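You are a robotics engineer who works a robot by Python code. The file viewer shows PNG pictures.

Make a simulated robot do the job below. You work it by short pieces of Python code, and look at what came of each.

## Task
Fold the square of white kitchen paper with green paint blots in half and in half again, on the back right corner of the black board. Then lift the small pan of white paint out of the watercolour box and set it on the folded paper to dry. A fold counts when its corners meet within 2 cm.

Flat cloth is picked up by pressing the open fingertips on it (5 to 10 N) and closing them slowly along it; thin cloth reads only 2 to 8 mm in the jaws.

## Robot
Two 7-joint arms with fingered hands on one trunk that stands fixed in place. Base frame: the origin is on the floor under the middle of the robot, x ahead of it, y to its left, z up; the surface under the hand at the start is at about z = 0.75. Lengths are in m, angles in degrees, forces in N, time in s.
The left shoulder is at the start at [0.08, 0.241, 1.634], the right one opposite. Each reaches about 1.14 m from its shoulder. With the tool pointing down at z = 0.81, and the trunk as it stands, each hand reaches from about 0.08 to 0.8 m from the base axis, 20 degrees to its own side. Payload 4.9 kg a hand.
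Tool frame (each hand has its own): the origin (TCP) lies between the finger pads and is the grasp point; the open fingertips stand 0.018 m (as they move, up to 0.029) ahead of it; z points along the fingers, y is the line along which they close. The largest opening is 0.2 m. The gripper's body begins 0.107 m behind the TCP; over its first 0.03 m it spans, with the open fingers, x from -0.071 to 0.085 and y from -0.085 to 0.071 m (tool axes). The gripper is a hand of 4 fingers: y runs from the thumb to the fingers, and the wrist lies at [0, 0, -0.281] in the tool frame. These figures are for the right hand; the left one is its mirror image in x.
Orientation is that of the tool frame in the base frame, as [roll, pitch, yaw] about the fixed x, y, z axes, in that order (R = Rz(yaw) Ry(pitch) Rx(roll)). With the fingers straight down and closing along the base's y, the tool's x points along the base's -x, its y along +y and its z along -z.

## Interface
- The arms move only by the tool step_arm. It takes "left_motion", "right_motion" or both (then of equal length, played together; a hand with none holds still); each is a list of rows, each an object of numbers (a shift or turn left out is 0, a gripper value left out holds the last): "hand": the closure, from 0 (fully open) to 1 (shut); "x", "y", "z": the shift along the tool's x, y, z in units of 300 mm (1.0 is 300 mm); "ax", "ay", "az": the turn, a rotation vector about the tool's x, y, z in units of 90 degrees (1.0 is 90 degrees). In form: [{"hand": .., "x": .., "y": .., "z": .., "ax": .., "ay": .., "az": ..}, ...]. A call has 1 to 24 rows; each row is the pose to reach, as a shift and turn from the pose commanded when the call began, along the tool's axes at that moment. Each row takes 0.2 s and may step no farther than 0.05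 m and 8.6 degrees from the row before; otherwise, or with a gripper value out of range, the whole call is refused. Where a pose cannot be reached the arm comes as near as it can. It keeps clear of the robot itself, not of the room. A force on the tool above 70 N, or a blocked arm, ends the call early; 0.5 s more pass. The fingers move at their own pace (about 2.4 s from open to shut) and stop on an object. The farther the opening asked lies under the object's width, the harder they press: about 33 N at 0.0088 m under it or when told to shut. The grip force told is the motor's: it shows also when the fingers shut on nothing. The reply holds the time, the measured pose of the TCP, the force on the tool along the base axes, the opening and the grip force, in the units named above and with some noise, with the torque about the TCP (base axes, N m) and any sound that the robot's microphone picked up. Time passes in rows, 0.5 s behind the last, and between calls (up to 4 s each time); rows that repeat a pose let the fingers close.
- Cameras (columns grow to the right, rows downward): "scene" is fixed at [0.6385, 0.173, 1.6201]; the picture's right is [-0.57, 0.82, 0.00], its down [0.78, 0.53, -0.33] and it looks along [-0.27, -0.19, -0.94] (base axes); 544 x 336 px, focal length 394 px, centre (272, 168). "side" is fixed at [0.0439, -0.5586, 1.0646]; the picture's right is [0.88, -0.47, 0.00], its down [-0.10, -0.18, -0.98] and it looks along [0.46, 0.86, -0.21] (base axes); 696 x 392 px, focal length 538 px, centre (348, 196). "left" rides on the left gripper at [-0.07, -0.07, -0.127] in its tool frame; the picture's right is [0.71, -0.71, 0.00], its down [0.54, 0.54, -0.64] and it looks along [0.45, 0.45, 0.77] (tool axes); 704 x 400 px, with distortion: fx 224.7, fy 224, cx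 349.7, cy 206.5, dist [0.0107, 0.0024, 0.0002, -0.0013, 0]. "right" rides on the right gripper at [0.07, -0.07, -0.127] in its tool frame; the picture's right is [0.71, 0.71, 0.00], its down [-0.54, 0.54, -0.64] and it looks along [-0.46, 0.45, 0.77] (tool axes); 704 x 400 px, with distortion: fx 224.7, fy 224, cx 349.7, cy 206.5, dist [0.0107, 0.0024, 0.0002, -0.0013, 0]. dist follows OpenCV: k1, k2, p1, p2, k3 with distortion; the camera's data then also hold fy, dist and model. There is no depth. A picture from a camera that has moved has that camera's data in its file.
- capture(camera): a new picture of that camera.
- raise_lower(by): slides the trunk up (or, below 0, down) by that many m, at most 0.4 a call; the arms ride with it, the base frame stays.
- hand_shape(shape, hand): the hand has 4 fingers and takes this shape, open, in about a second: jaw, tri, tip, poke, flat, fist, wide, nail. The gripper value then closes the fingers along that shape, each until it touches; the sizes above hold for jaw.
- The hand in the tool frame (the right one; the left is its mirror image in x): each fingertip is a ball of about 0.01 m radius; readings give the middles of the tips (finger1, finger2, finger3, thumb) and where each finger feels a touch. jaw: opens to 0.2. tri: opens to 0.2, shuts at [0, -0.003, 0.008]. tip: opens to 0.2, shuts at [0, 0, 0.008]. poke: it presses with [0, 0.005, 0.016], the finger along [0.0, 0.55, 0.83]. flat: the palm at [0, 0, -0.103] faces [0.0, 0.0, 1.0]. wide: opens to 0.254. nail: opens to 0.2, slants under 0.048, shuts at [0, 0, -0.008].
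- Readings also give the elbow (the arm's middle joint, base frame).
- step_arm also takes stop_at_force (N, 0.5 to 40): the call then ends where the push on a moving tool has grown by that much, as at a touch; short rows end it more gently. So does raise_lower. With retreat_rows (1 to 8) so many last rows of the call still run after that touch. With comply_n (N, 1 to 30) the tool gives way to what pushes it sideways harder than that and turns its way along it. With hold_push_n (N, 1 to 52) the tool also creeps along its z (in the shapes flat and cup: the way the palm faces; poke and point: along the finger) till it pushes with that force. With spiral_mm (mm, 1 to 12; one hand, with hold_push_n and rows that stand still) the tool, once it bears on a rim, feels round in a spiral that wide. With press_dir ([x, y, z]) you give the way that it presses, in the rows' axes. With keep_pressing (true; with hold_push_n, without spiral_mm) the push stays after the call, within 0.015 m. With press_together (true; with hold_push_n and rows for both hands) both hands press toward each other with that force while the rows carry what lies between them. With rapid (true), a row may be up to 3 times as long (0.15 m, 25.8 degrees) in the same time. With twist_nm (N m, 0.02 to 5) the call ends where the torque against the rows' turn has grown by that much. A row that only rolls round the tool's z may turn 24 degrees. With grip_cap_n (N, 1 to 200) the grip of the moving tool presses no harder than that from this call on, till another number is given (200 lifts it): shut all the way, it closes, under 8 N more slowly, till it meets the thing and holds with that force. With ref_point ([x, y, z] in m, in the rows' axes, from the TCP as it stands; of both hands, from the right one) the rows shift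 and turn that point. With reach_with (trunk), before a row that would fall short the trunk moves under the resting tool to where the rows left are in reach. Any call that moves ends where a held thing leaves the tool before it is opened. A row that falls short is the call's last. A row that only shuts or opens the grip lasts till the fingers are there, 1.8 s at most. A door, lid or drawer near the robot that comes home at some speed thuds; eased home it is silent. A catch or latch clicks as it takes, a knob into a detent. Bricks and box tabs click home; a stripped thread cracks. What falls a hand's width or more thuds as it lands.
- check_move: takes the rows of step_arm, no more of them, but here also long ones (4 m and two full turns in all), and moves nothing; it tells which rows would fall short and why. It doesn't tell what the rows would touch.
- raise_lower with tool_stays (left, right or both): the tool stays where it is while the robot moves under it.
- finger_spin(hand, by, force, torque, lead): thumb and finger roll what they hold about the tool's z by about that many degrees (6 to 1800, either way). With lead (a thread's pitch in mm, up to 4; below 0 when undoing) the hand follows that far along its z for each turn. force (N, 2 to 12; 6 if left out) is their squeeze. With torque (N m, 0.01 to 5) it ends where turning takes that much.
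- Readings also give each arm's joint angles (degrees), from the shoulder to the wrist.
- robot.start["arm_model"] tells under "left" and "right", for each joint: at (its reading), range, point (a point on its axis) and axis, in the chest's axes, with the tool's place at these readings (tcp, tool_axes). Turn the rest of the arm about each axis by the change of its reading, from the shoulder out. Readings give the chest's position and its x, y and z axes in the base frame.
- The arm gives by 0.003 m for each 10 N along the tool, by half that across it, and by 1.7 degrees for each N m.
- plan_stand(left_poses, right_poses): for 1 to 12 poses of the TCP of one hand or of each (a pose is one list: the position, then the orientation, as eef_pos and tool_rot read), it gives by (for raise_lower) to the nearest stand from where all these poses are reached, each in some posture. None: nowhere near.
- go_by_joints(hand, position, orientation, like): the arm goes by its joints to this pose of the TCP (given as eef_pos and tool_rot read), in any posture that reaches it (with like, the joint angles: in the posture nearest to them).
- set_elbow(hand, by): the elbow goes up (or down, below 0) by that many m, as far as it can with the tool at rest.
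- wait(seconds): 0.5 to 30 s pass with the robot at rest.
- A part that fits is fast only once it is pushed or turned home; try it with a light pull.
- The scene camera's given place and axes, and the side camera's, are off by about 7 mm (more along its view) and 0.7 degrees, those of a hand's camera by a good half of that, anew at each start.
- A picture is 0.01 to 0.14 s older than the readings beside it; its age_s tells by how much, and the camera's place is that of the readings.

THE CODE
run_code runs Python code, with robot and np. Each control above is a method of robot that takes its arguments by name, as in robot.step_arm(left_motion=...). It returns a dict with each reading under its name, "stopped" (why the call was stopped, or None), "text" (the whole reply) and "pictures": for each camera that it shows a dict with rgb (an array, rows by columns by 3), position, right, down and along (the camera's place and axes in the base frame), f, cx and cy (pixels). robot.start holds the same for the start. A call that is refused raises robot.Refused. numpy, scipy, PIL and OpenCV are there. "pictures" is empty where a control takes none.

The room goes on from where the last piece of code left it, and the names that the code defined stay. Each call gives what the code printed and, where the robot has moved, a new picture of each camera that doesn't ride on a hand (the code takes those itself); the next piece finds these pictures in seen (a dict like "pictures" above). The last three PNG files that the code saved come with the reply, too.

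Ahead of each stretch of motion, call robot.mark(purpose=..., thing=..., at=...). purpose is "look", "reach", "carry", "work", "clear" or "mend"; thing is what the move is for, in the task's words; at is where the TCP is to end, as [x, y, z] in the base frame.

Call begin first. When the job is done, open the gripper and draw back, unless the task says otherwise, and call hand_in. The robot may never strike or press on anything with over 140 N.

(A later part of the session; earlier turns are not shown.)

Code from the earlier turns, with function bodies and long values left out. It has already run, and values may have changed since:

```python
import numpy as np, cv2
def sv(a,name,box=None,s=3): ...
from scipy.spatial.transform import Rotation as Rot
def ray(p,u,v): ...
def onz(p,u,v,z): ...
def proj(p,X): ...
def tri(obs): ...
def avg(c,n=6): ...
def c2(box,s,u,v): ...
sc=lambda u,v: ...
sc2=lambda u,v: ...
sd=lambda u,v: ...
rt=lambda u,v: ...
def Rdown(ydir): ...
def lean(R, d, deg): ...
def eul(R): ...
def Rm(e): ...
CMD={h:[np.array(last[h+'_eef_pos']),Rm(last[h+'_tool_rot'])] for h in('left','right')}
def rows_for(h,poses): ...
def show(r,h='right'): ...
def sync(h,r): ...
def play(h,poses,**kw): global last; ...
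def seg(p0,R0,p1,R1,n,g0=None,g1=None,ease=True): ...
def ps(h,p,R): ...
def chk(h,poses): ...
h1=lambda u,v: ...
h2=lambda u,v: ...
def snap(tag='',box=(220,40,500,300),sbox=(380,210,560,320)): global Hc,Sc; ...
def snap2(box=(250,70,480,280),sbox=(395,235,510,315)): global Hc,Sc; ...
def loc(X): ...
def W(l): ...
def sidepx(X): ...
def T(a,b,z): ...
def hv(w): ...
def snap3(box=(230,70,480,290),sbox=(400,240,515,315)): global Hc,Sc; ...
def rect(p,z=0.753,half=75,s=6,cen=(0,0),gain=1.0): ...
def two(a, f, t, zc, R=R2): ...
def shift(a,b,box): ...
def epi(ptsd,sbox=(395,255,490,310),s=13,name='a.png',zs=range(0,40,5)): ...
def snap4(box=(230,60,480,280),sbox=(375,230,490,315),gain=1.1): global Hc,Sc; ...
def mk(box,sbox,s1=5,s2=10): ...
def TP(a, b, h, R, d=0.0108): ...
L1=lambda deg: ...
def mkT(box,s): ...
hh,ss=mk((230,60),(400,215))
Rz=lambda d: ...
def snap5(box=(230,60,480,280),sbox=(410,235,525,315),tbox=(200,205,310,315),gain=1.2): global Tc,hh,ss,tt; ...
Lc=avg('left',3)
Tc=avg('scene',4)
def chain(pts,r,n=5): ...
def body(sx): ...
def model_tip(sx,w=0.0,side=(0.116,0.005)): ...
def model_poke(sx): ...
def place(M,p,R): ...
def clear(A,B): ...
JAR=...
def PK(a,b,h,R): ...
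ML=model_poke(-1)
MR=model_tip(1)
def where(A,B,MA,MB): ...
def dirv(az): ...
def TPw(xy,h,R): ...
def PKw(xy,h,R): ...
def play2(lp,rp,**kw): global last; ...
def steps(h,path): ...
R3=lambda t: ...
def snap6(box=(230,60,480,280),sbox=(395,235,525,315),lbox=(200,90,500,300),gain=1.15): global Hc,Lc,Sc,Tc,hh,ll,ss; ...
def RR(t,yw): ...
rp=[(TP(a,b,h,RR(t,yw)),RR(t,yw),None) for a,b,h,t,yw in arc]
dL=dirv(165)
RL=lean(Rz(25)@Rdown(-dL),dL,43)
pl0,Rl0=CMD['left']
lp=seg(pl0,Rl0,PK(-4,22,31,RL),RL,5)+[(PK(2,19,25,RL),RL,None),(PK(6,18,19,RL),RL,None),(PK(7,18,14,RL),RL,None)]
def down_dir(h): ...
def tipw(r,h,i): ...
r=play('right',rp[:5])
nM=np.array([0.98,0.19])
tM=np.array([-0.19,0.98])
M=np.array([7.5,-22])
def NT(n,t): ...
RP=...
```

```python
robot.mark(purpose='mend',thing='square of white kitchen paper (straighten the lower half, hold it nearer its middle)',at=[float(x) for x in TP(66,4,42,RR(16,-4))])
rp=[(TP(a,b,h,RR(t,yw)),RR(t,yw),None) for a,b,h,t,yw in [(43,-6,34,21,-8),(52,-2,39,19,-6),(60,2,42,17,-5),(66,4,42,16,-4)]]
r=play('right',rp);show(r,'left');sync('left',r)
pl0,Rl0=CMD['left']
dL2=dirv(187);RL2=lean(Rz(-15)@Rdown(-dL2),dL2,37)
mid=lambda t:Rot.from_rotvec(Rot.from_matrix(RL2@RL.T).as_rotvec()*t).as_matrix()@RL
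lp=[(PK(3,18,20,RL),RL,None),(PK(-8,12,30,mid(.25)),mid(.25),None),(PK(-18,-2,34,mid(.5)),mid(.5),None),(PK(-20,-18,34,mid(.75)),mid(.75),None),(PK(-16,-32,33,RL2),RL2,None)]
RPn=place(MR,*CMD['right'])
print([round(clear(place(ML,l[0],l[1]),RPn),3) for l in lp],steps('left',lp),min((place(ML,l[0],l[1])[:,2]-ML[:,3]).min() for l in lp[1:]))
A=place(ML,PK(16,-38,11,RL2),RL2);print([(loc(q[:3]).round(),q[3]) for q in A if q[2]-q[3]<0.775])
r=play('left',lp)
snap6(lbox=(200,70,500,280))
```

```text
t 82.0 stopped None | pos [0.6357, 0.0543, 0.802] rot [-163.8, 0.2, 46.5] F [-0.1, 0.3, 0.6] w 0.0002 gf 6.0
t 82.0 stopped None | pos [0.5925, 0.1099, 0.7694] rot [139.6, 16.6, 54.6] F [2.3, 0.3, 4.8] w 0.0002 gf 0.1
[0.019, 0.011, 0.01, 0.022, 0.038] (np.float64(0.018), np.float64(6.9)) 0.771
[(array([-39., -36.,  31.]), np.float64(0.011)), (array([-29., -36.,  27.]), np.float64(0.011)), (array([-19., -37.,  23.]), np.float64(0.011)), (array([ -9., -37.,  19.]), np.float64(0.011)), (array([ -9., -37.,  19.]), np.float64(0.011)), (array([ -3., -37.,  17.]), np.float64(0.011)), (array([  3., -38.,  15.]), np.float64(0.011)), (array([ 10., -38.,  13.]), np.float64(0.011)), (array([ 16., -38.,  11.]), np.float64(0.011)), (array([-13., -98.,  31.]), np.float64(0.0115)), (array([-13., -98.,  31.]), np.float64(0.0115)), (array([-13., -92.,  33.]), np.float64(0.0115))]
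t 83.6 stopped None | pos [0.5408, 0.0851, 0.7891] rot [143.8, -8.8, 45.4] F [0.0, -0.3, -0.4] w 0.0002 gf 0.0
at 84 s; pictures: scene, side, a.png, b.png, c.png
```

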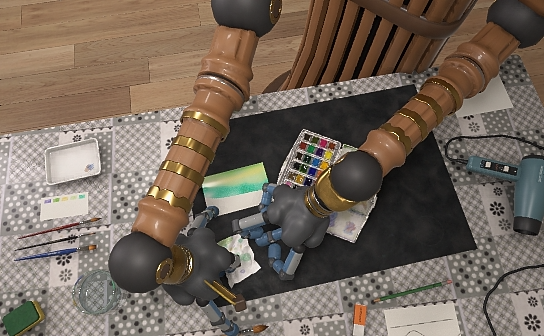

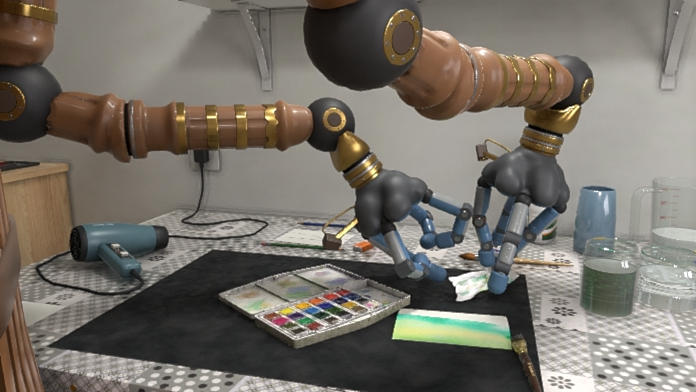

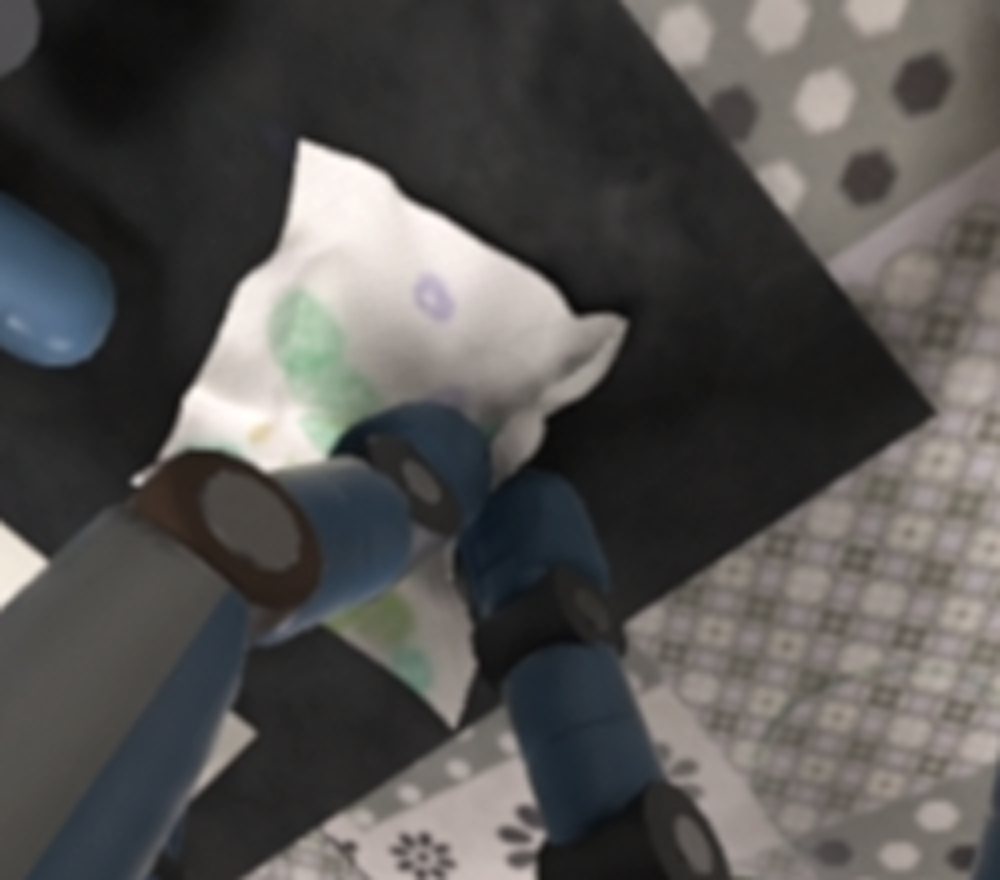

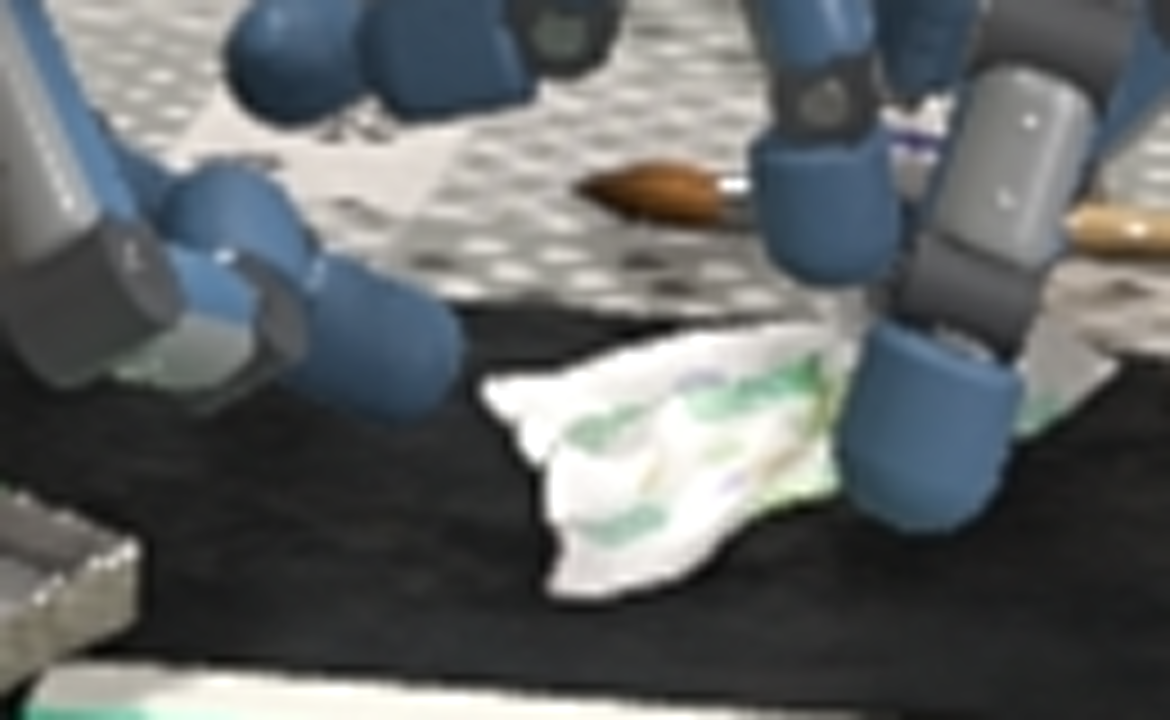

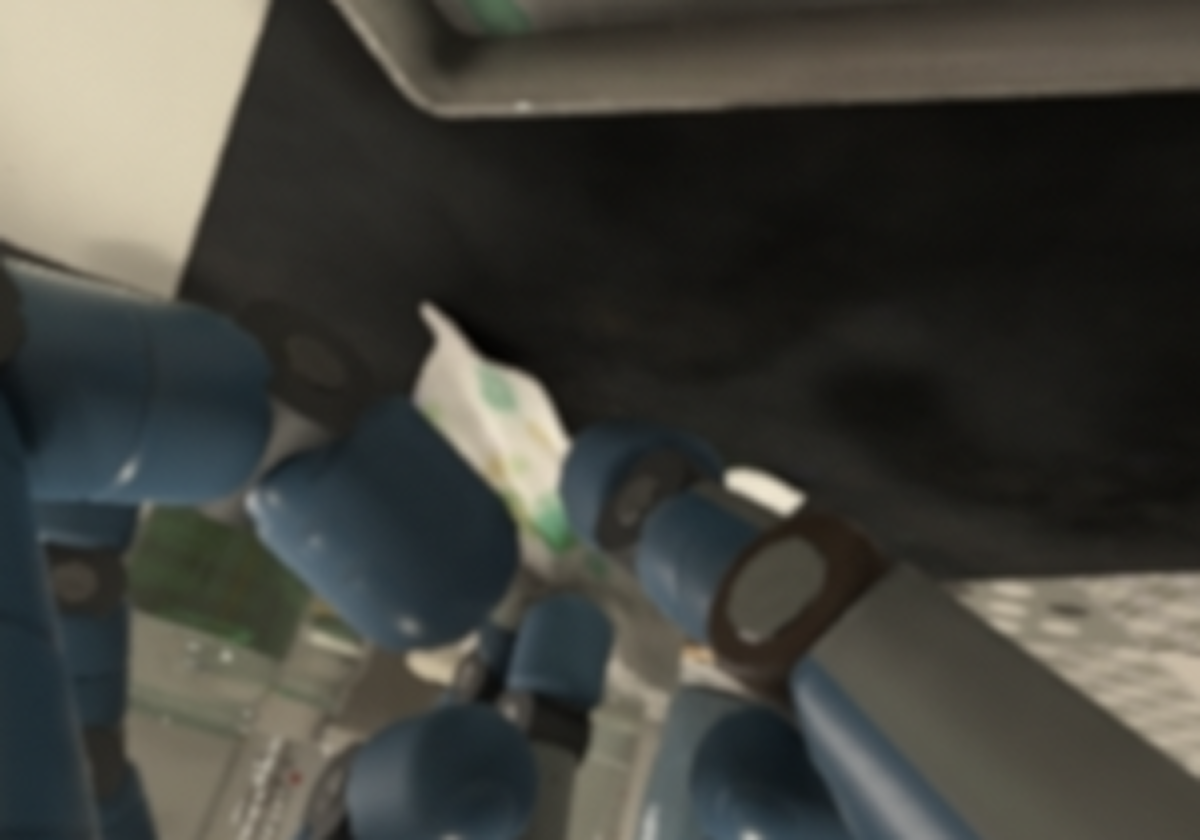

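```python
for k,o in {'A':[hh(300,138),ss(482,378)],'D':[hh(135,482),ss(550,592),ll(425,302)],'C':[hh(457,727),ss(1115,365)],'bigp':[hh(433,297),ss(700,378)],'round':[hh(305,335),ss(600,432)],'teal':[ss(625,525),ll(497,385)],'ochre2':[hh(260,432),ll(538,432)],'gc':[ss(790,385),ll(548,525)]}.items():
    x,e=tri(o);print(k,loc(x).round(1),e)
for k,q in {'B':hh(628,320),'e1':hh(240,285),'e2':hh(190,390)}.items(): print(k,[loc(onz(*q,0.752+z/1000)).round() for z in (0,10,20,30,40,50)])
print(loc(Lc['position']))
sv(Tc,'a.png',(200,205,310,315),9)
```

```text
A [-4.5 20.2  2.7] [0.0, 0.0]
D [  8.6 -71.5   0.3] [0.0006, 0.0014, 0.0014]
C [ 99.7 -40.6  34.1] [0.0001, 0.0001]
bigp [34.6 17.   6.6] [0.0, 0.0]
round [17.9 -9.4  4.4] [0.0012, 0.0012]
teal [ 21.1 -47.1   3.1] [0.001, 0.001]
ochre2 [ 24.8 -32.7   7.9] [0.0002, 0.0002]
gc [ 49.1 -12.6  18.2] [0.0013, 0.0013]
B [array([66., 40.,  0.]), array([65., 42., 10.]), array([64., 44., 20.]), array([63., 45., 30.]), array([62., 47., 40.]), array([61., 49., 50.])]
e1 [array([  1., -13.,   0.]), array([ 4., -9., 10.]), array([ 6., -4., 20.]), array([ 8.,  1., 30.]), array([11.,  5., 40.]), array([13., 10., 50.])]
e2 [array([  6., -42.,   0.]), array([  8., -36.,  10.]), array([ 10., -29.,  20.]), array([ 12., -23.,  30.]), array([ 14., -17.,  40.]), array([ 16., -11.,  50.])]
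[-160.1038  -99.4918   86.    ]
at 84 s; pictures: a.png
```

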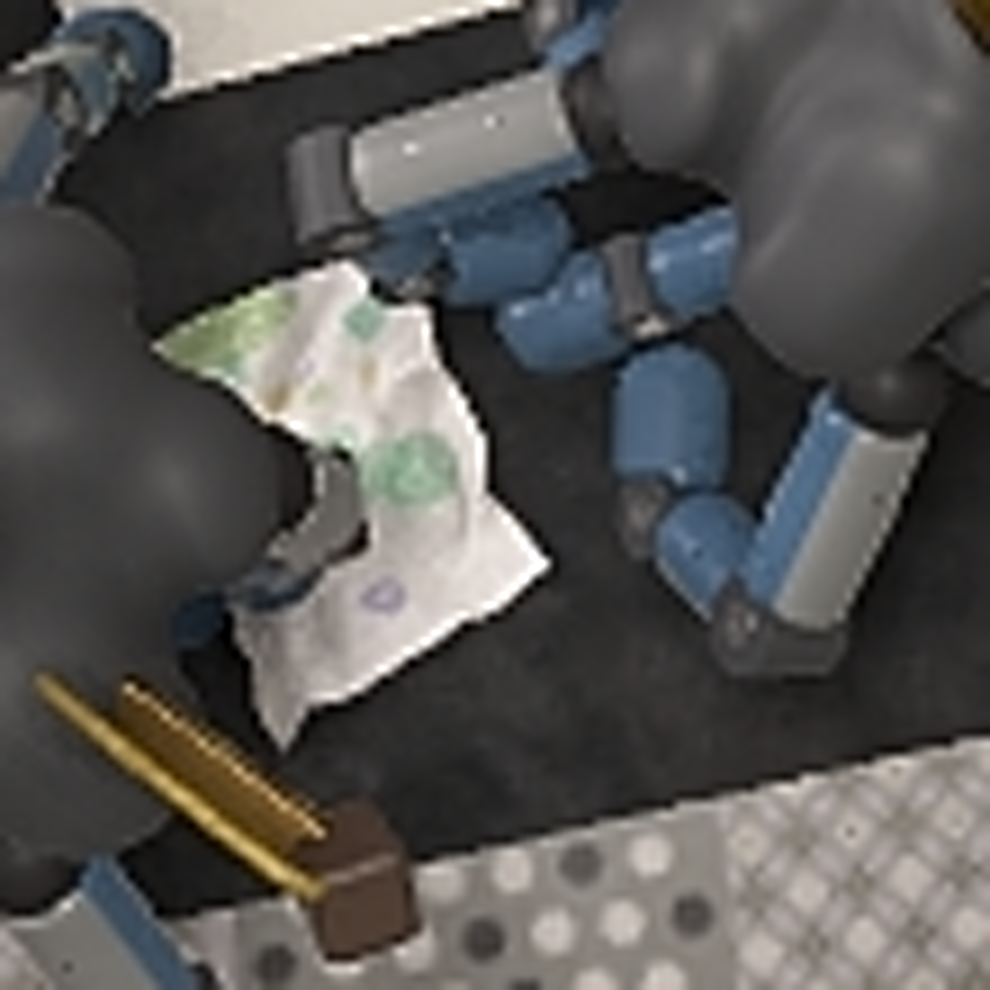

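```python
arc=[(60,2,44,17,-4),(52,0,43,19,-5),(44,-3,40,21,-6),(37,-5,35,23,-7),(31,-7,29,25,-8),(27,-8,22,26,-8),(25,-9,17,26,-8)]
rp=[(TP(a,b,h,RR(t,yw)),RR(t,yw),None) for a,b,h,t,yw in arc]
RP=[place(MR,q[0],q[1]) for q in rp]
res=[]
for az in range(175,211,5):
    d=dirv(az)
    for lam in(37,41):
      for spin in range(-30,1,5):
        R=lean(Rz(spin)@Rdown(-d),d,lam);A=place(ML,PK(15,-38,11,R),R)
        c=[clear(A,q) for q in RP];res.append((round(min(c),4),az,lam,spin,int(np.argmin(c))))
res.sort(key=lambda q:-q[0]);print(res[:6]);print([round(clear(place(ML,PK(15,-38,11,RL2),RL2),q),4) for q in RP],min(clear(q,JAR) for q in RP))
```

```text
[(0.0075, 190, 41, -5, 6), (0.0063, 180, 41, 0, 6), (0.0063, 185, 41, -5, 6), (0.0063, 185, 41, 0, 6), (0.0062, 190, 41, -10, 6), (0.0062, 195, 41, -15, 6)]
[0.0175, 0.0131, 0.0107, 0.0088, 0.0061, 0.0014, -0.0004] 0.039764871168727636
at 84 s; pictures: none, as the robot has not moved
```

```python
dL2=dirv(190);RL3=lean(Rz(-5)@Rdown(-dL2),dL2,40)
robot.mark(purpose='reach',thing='square of white kitchen paper (hold its lower half down)',at=[float(x) for x in PK(15,-41,11,RL3)])
pl0,Rl0=CMD['left']
lp=seg(pl0,Rl0,PK(12,-41,27,RL3),RL3,3,ease=False)+[(PK(15,-41,20,RL3),RL3,None),(PK(15,-41,14,RL3),RL3,None)]
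print(steps('left',lp),[round(clear(place(ML,lp[-1][0],RL3),q),4) for q in RP])
r=play('left',lp)
if not r['stopped']:
    p0,R0=CMD['left']
    r=play('left',[(p0,R0,None)]*4,hold_push_n=4,press_dir=down_dir('left'),keep_pressing=True)
    print(loc(tipw(r,'left',3)),r.get('left_touch'))
if not r['stopped']:
    robot.mark(purpose='work',thing='square of white kitchen paper (first fold)',at=[float(x) for x in rp[-1][0]])
    r=play('right',rp[:4]);show(r,'left')
snap6(lbox=(200,70,500,280))
```

```text
(np.float64(0.01), np.float64(4.3)) [0.0237, 0.0213, 0.0187, 0.0124, 0.0075, 0.0065, 0.0059]
t 84.9 stopped None | pos [0.5582, 0.0577, 0.768] rot [140.5, -3.3, 56.5] F [0.2, -0.3, 0.9] w 0.0002 gf 0.1
t 86.3 stopped None | pos [0.5579, 0.0585, 0.7663] rot [140.2, -3.2, 56.5] F [0.1, 0.6, 3.4] w 0.0002 gf 0.0
[ 13.4107 -42.5434  10.5658] None
t 87.6 stopped None | pos [0.6093, 0.0641, 0.7937] rot [-156.9, -0.1, 43.6] F [-0.2, -0.9, 0.2] w 0.0002 gf 5.8
t 87.6 stopped None | pos [0.5591, 0.0578, 0.7666] rot [140.1, -3.2, 56.5] F [-1.9, 0.6, 6.1] w 0.0002 gf 0.1
at 88 s; pictures: scene, side, a.png, b.png, c.png
```

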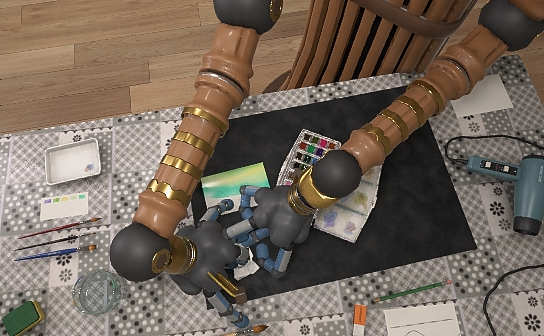

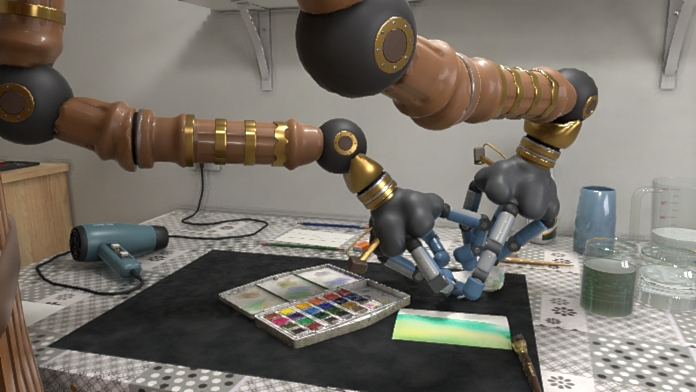

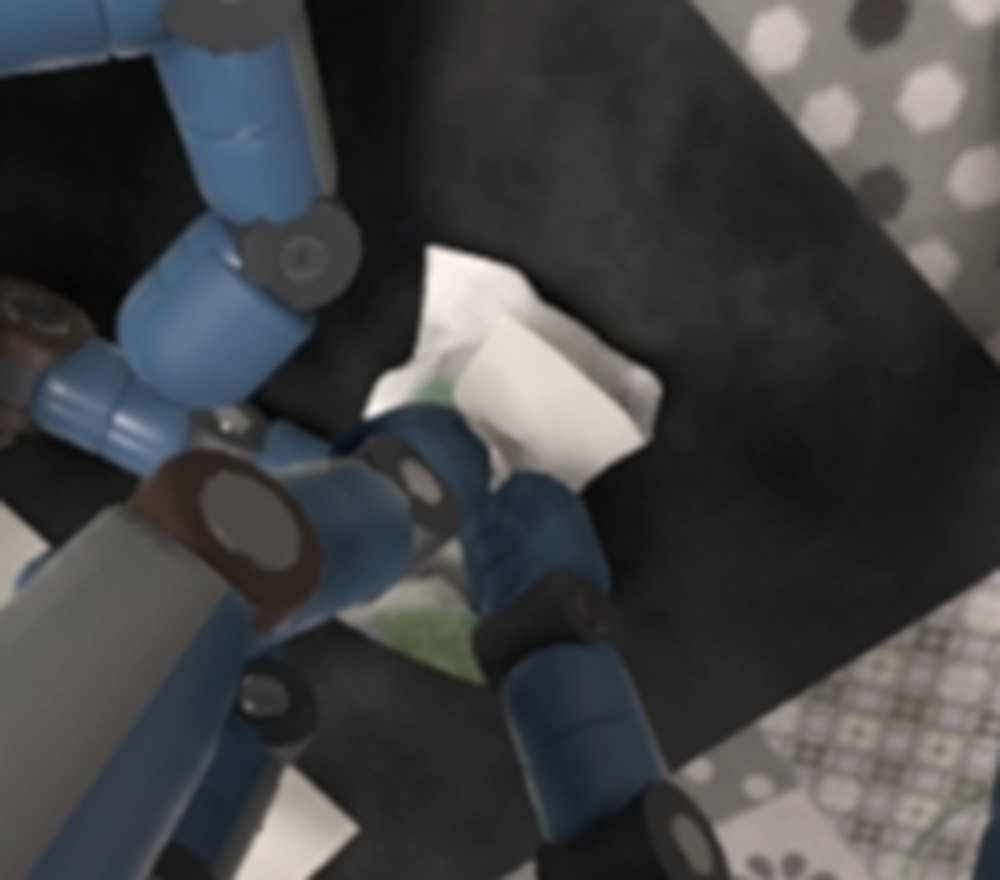

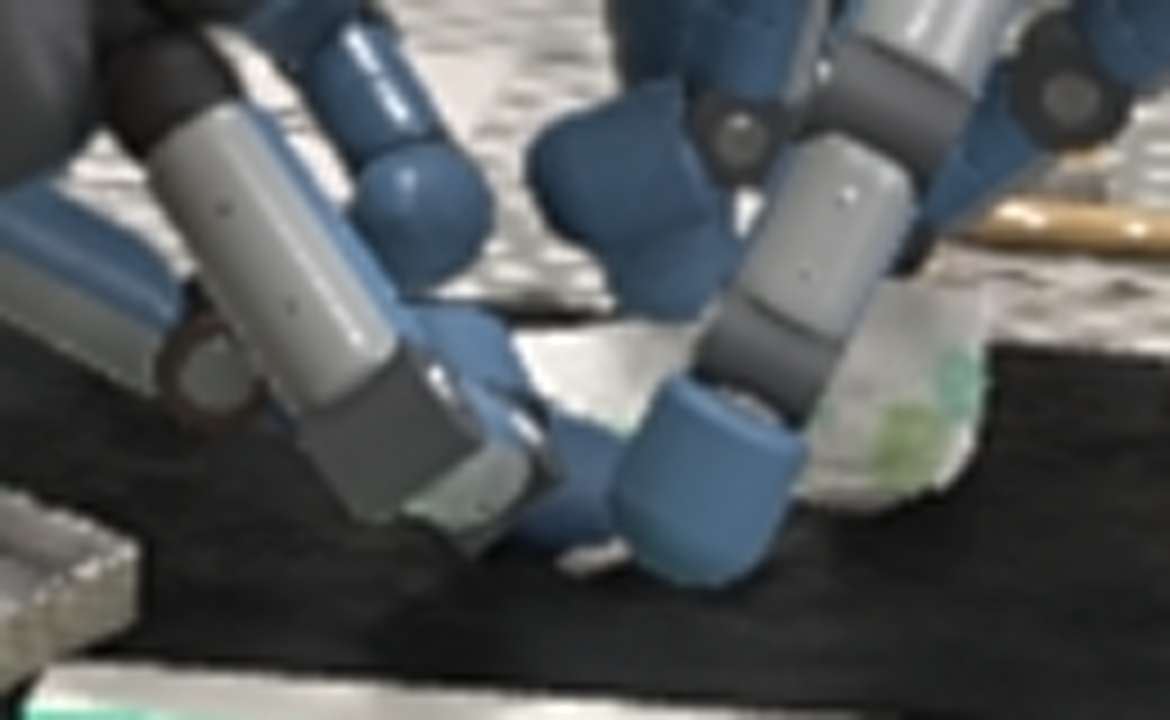

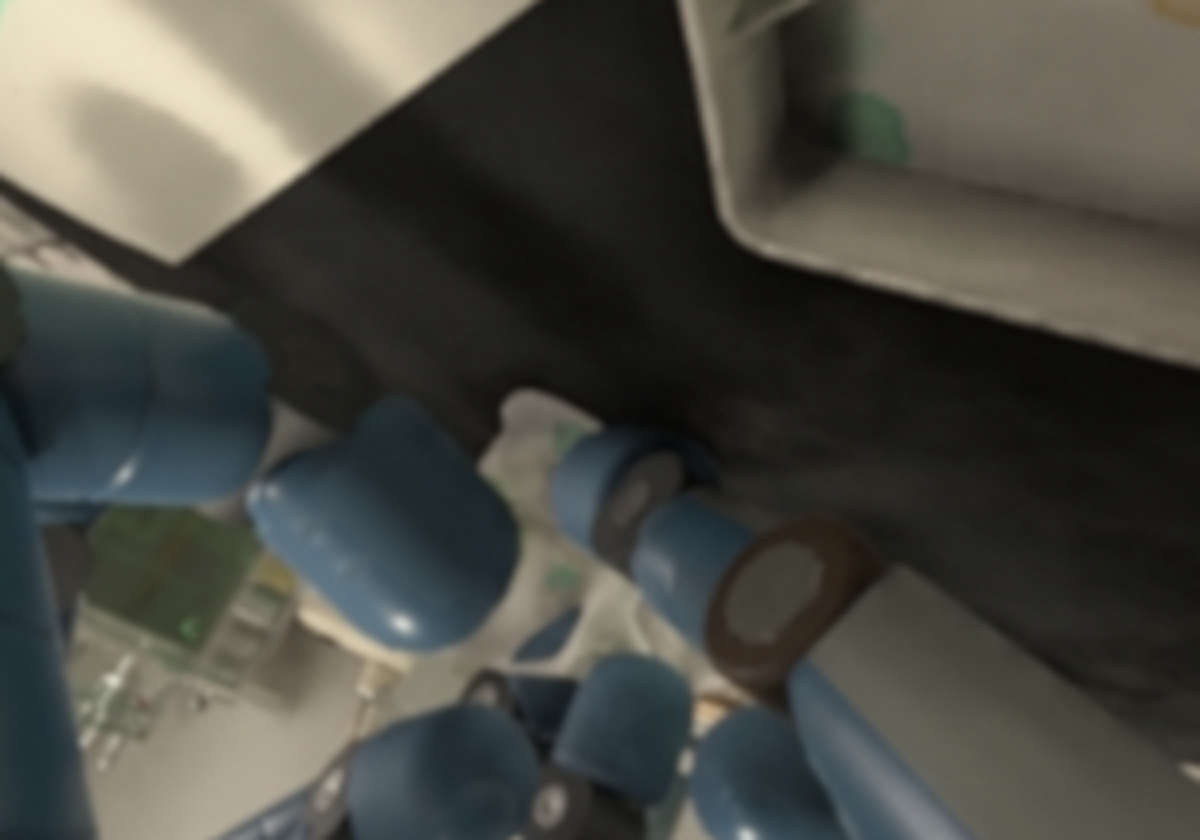

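```python
r=play('right',rp[4:]);show(r,'left')
print(loc(tipw(r,'right',1)),loc(tipw(r,'right',3)),loc(tipw(r,'left',3)))
snap6(lbox=(200,70,500,280))
```

```text
t 88.6 stopped None | pos [0.5971, 0.0684, 0.7762] rot [-154.0, 0.1, 42.7] F [1.1, 0.2, 3.6] w 0.0002 gf 5.4
t 88.6 stopped None | pos [0.559, 0.0567, 0.7679] rot [140.1, -3.2, 56.5] F [1.0, -0.8, 4.7] w 0.0002 gf 0.1
[32.386  -7.0648 12.2166] [17.7363 -8.0307 18.565 ] [ 13.1769 -42.0048   9.4591]
at 89 s; pictures: scene, side, a.png, b.png, c.png
```

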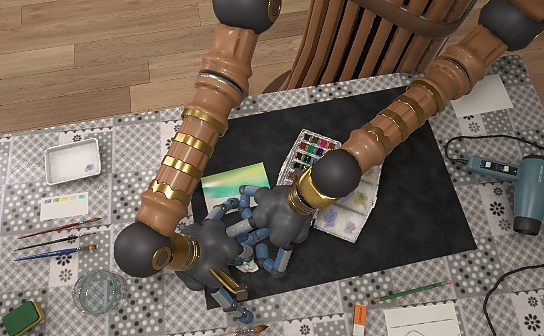

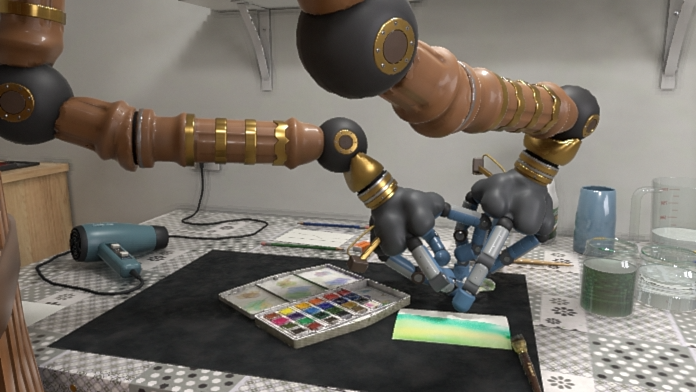

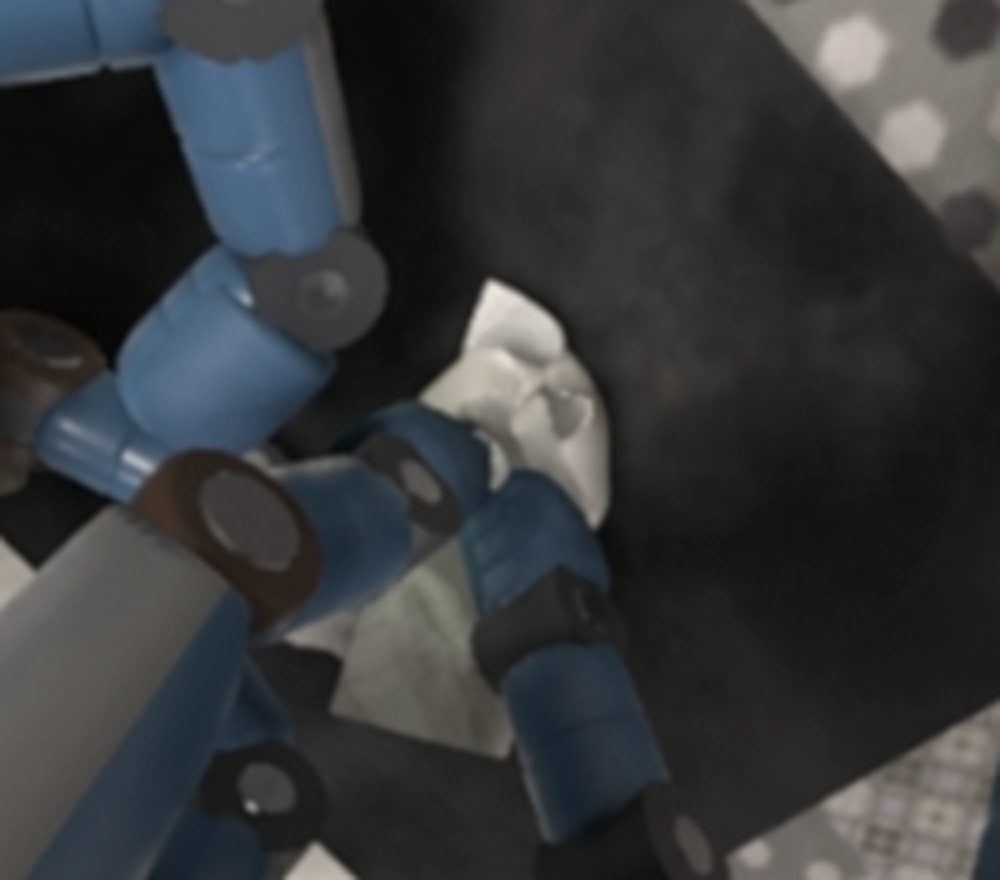

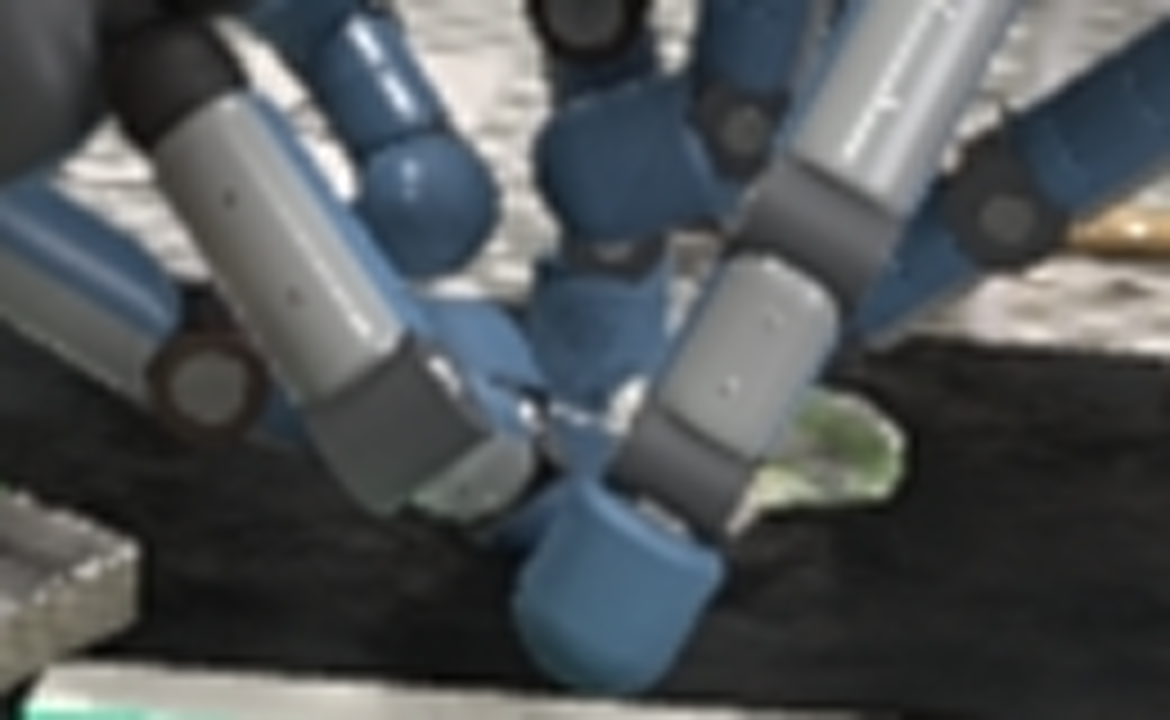

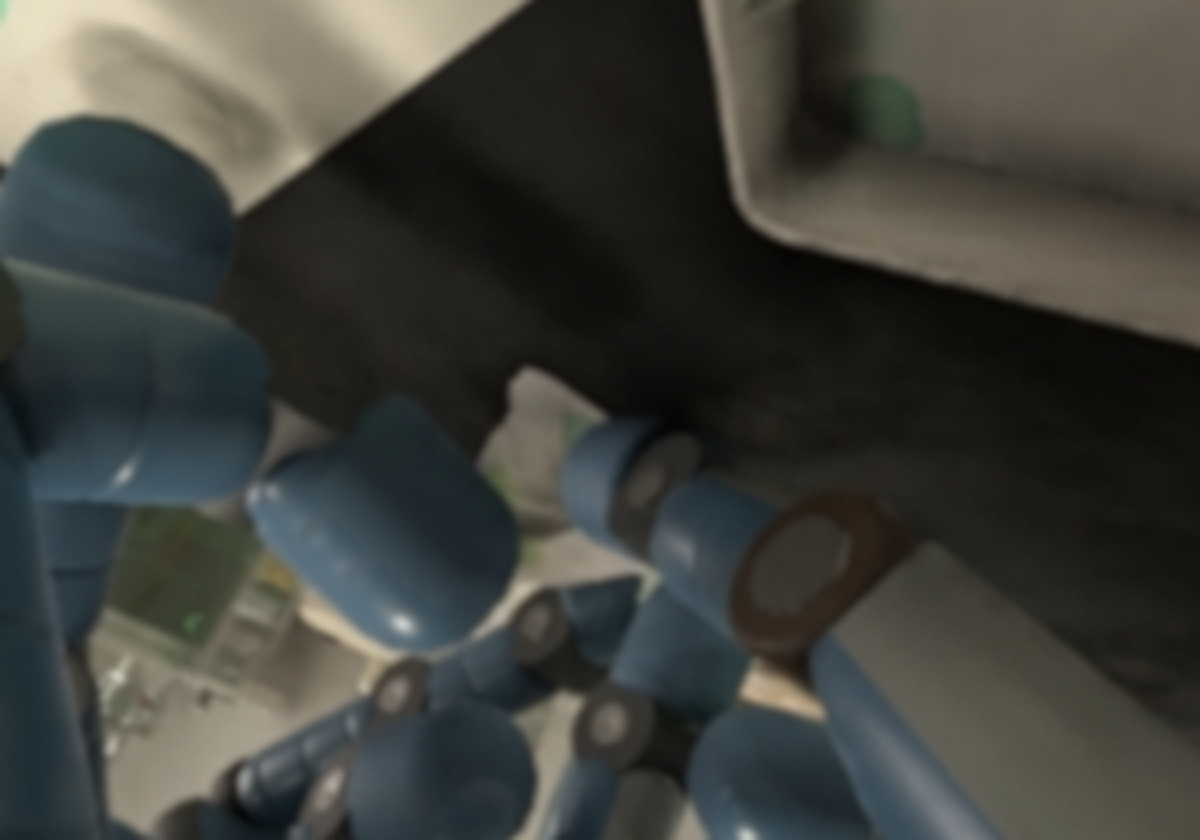

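```python
sync('left',r)
robot.mark(purpose='clear',thing='square of white kitchen paper (holding finger out of the fold)',at=[float(x) for x in PK(-35,-42,32,RL3)])
lp=[(PK(13,-42,14,RL3),RL3,None),(PK(4,-43,15,RL3),RL3,None),(PK(-10,-44,19,RL3),RL3,None),(PK(-24,-44,26,RL3),RL3,None),(PK(-35,-42,34,RL3),RL3,None)]
r=play('left',lp);show(r,'right')
snap6(lbox=(220,110,440,280))
sv(Tc,'c.png',(200,205,310,315),9)
```

```text
t 90.2 stopped None | pos [0.5184, 0.0902, 0.7899] rot [140.1, -3.1, 56.9] F [0.1, -0.2, -0.1] w 0.0002 gf 0.1
t 90.2 stopped None | pos [0.5969, 0.0684, 0.7762] rot [-153.9, 0.0, 42.7] F [-0.2, -0.7, 5.6] w 0.0002 gf 5.8
at 90 s; pictures: scene, side, a.png, b.png, c.png
```

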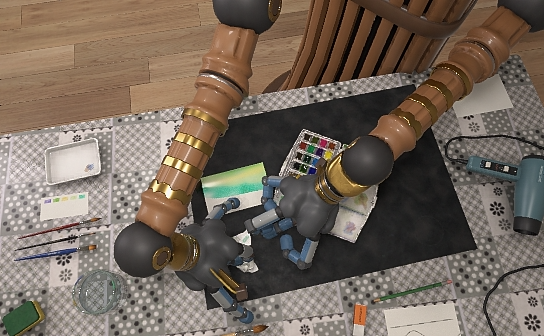

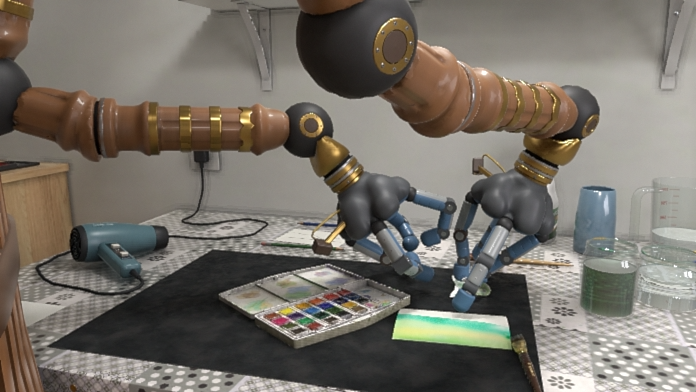

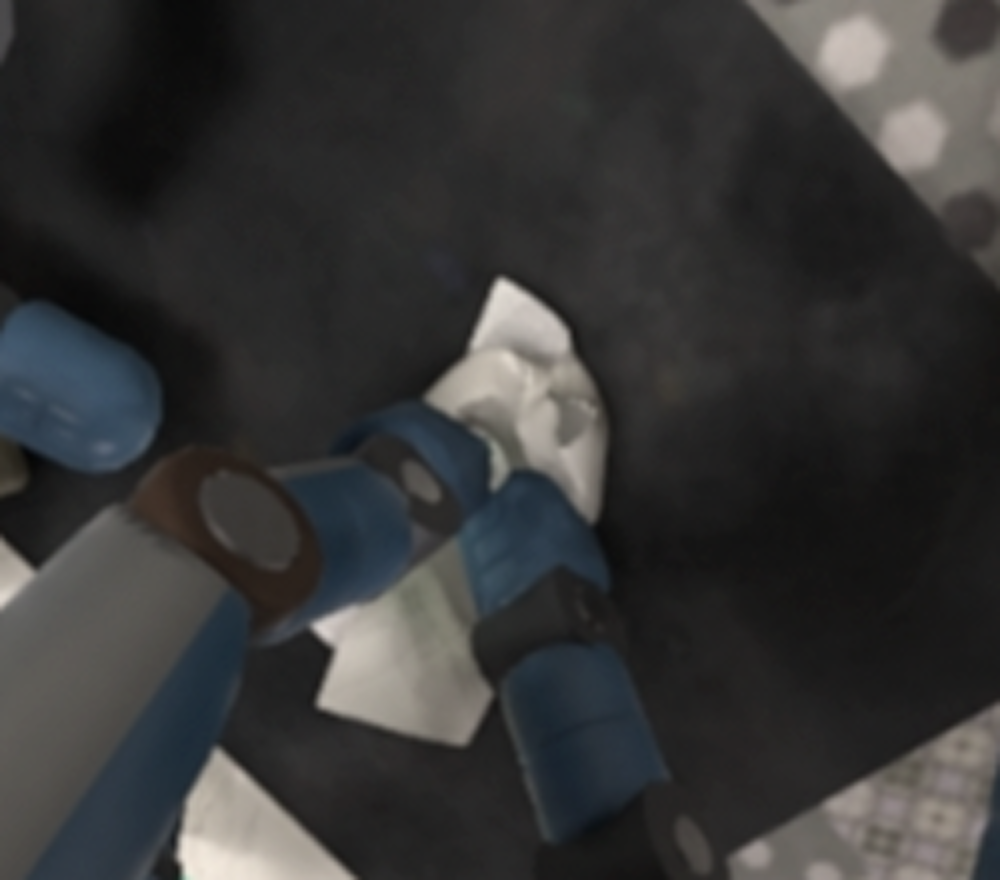

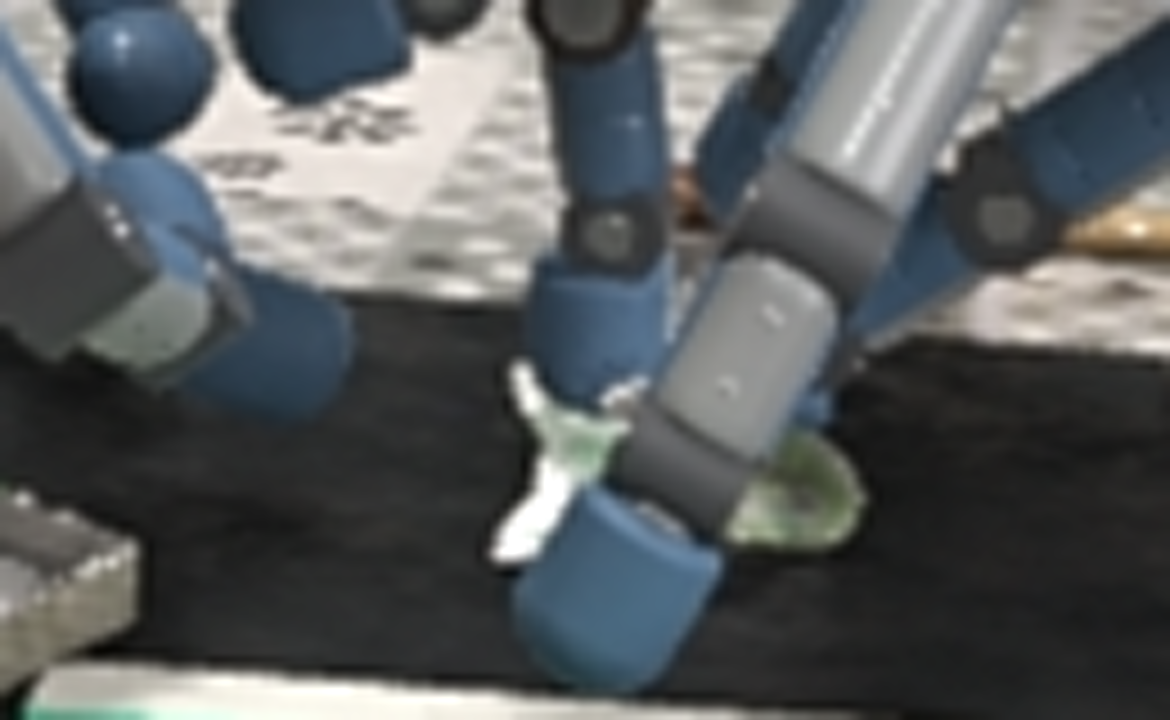

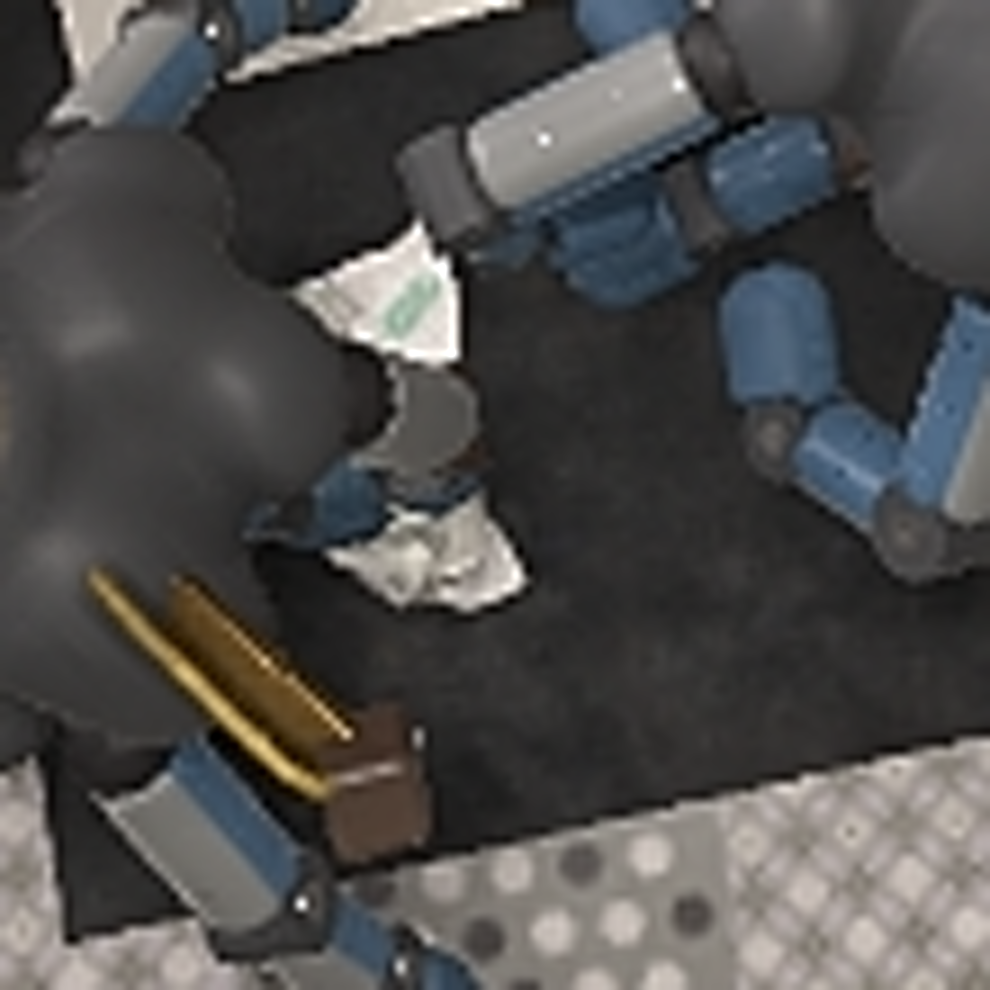

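```python
robot.mark(purpose='clear',thing='square of white kitchen paper (after the first fold)',at=[float(x) for x in T(25,-12,0.83)])
p0,R0=CMD['right']
y=R0[:,1]
path=[(p0-y*0.005+[0,0,0.002],R0,hv(0.024)),(p0-y*0.010+[0,0,0.004],R0,None),(p0-y*0.010+[0,0,0.012],R0,None),(p0-y*0.008+[0,0,0.028],R0,None),(p0-y*0.002+[0,0,0.045],R0,None),(p0+y*0.006+[0,0,0.06],R0,None)]
print([round(clear(place(ML,*CMD['left']),place(model_tip(1,0.024,(0.145,-0.012)),q[0],q[1])),3) for q in path])
r=play('right',path)
snap6(box=(240,40,470,250),lbox=(220,110,440,280))
sv(Tc,'c.png',(200,205,310,315),9)
```

```text
[0.018, 0.017, 0.017, 0.017, 0.018, 0.02]
t 91.9 stopped None | pos [0.6013, 0.0638, 0.8326] rot [-154.1, 0.0, 42.7] F [-0.6, -0.5, -0.3] w 0.0239 gf 0.2
at 92 s; pictures: scene, side, a.png, b.png, c.png
```

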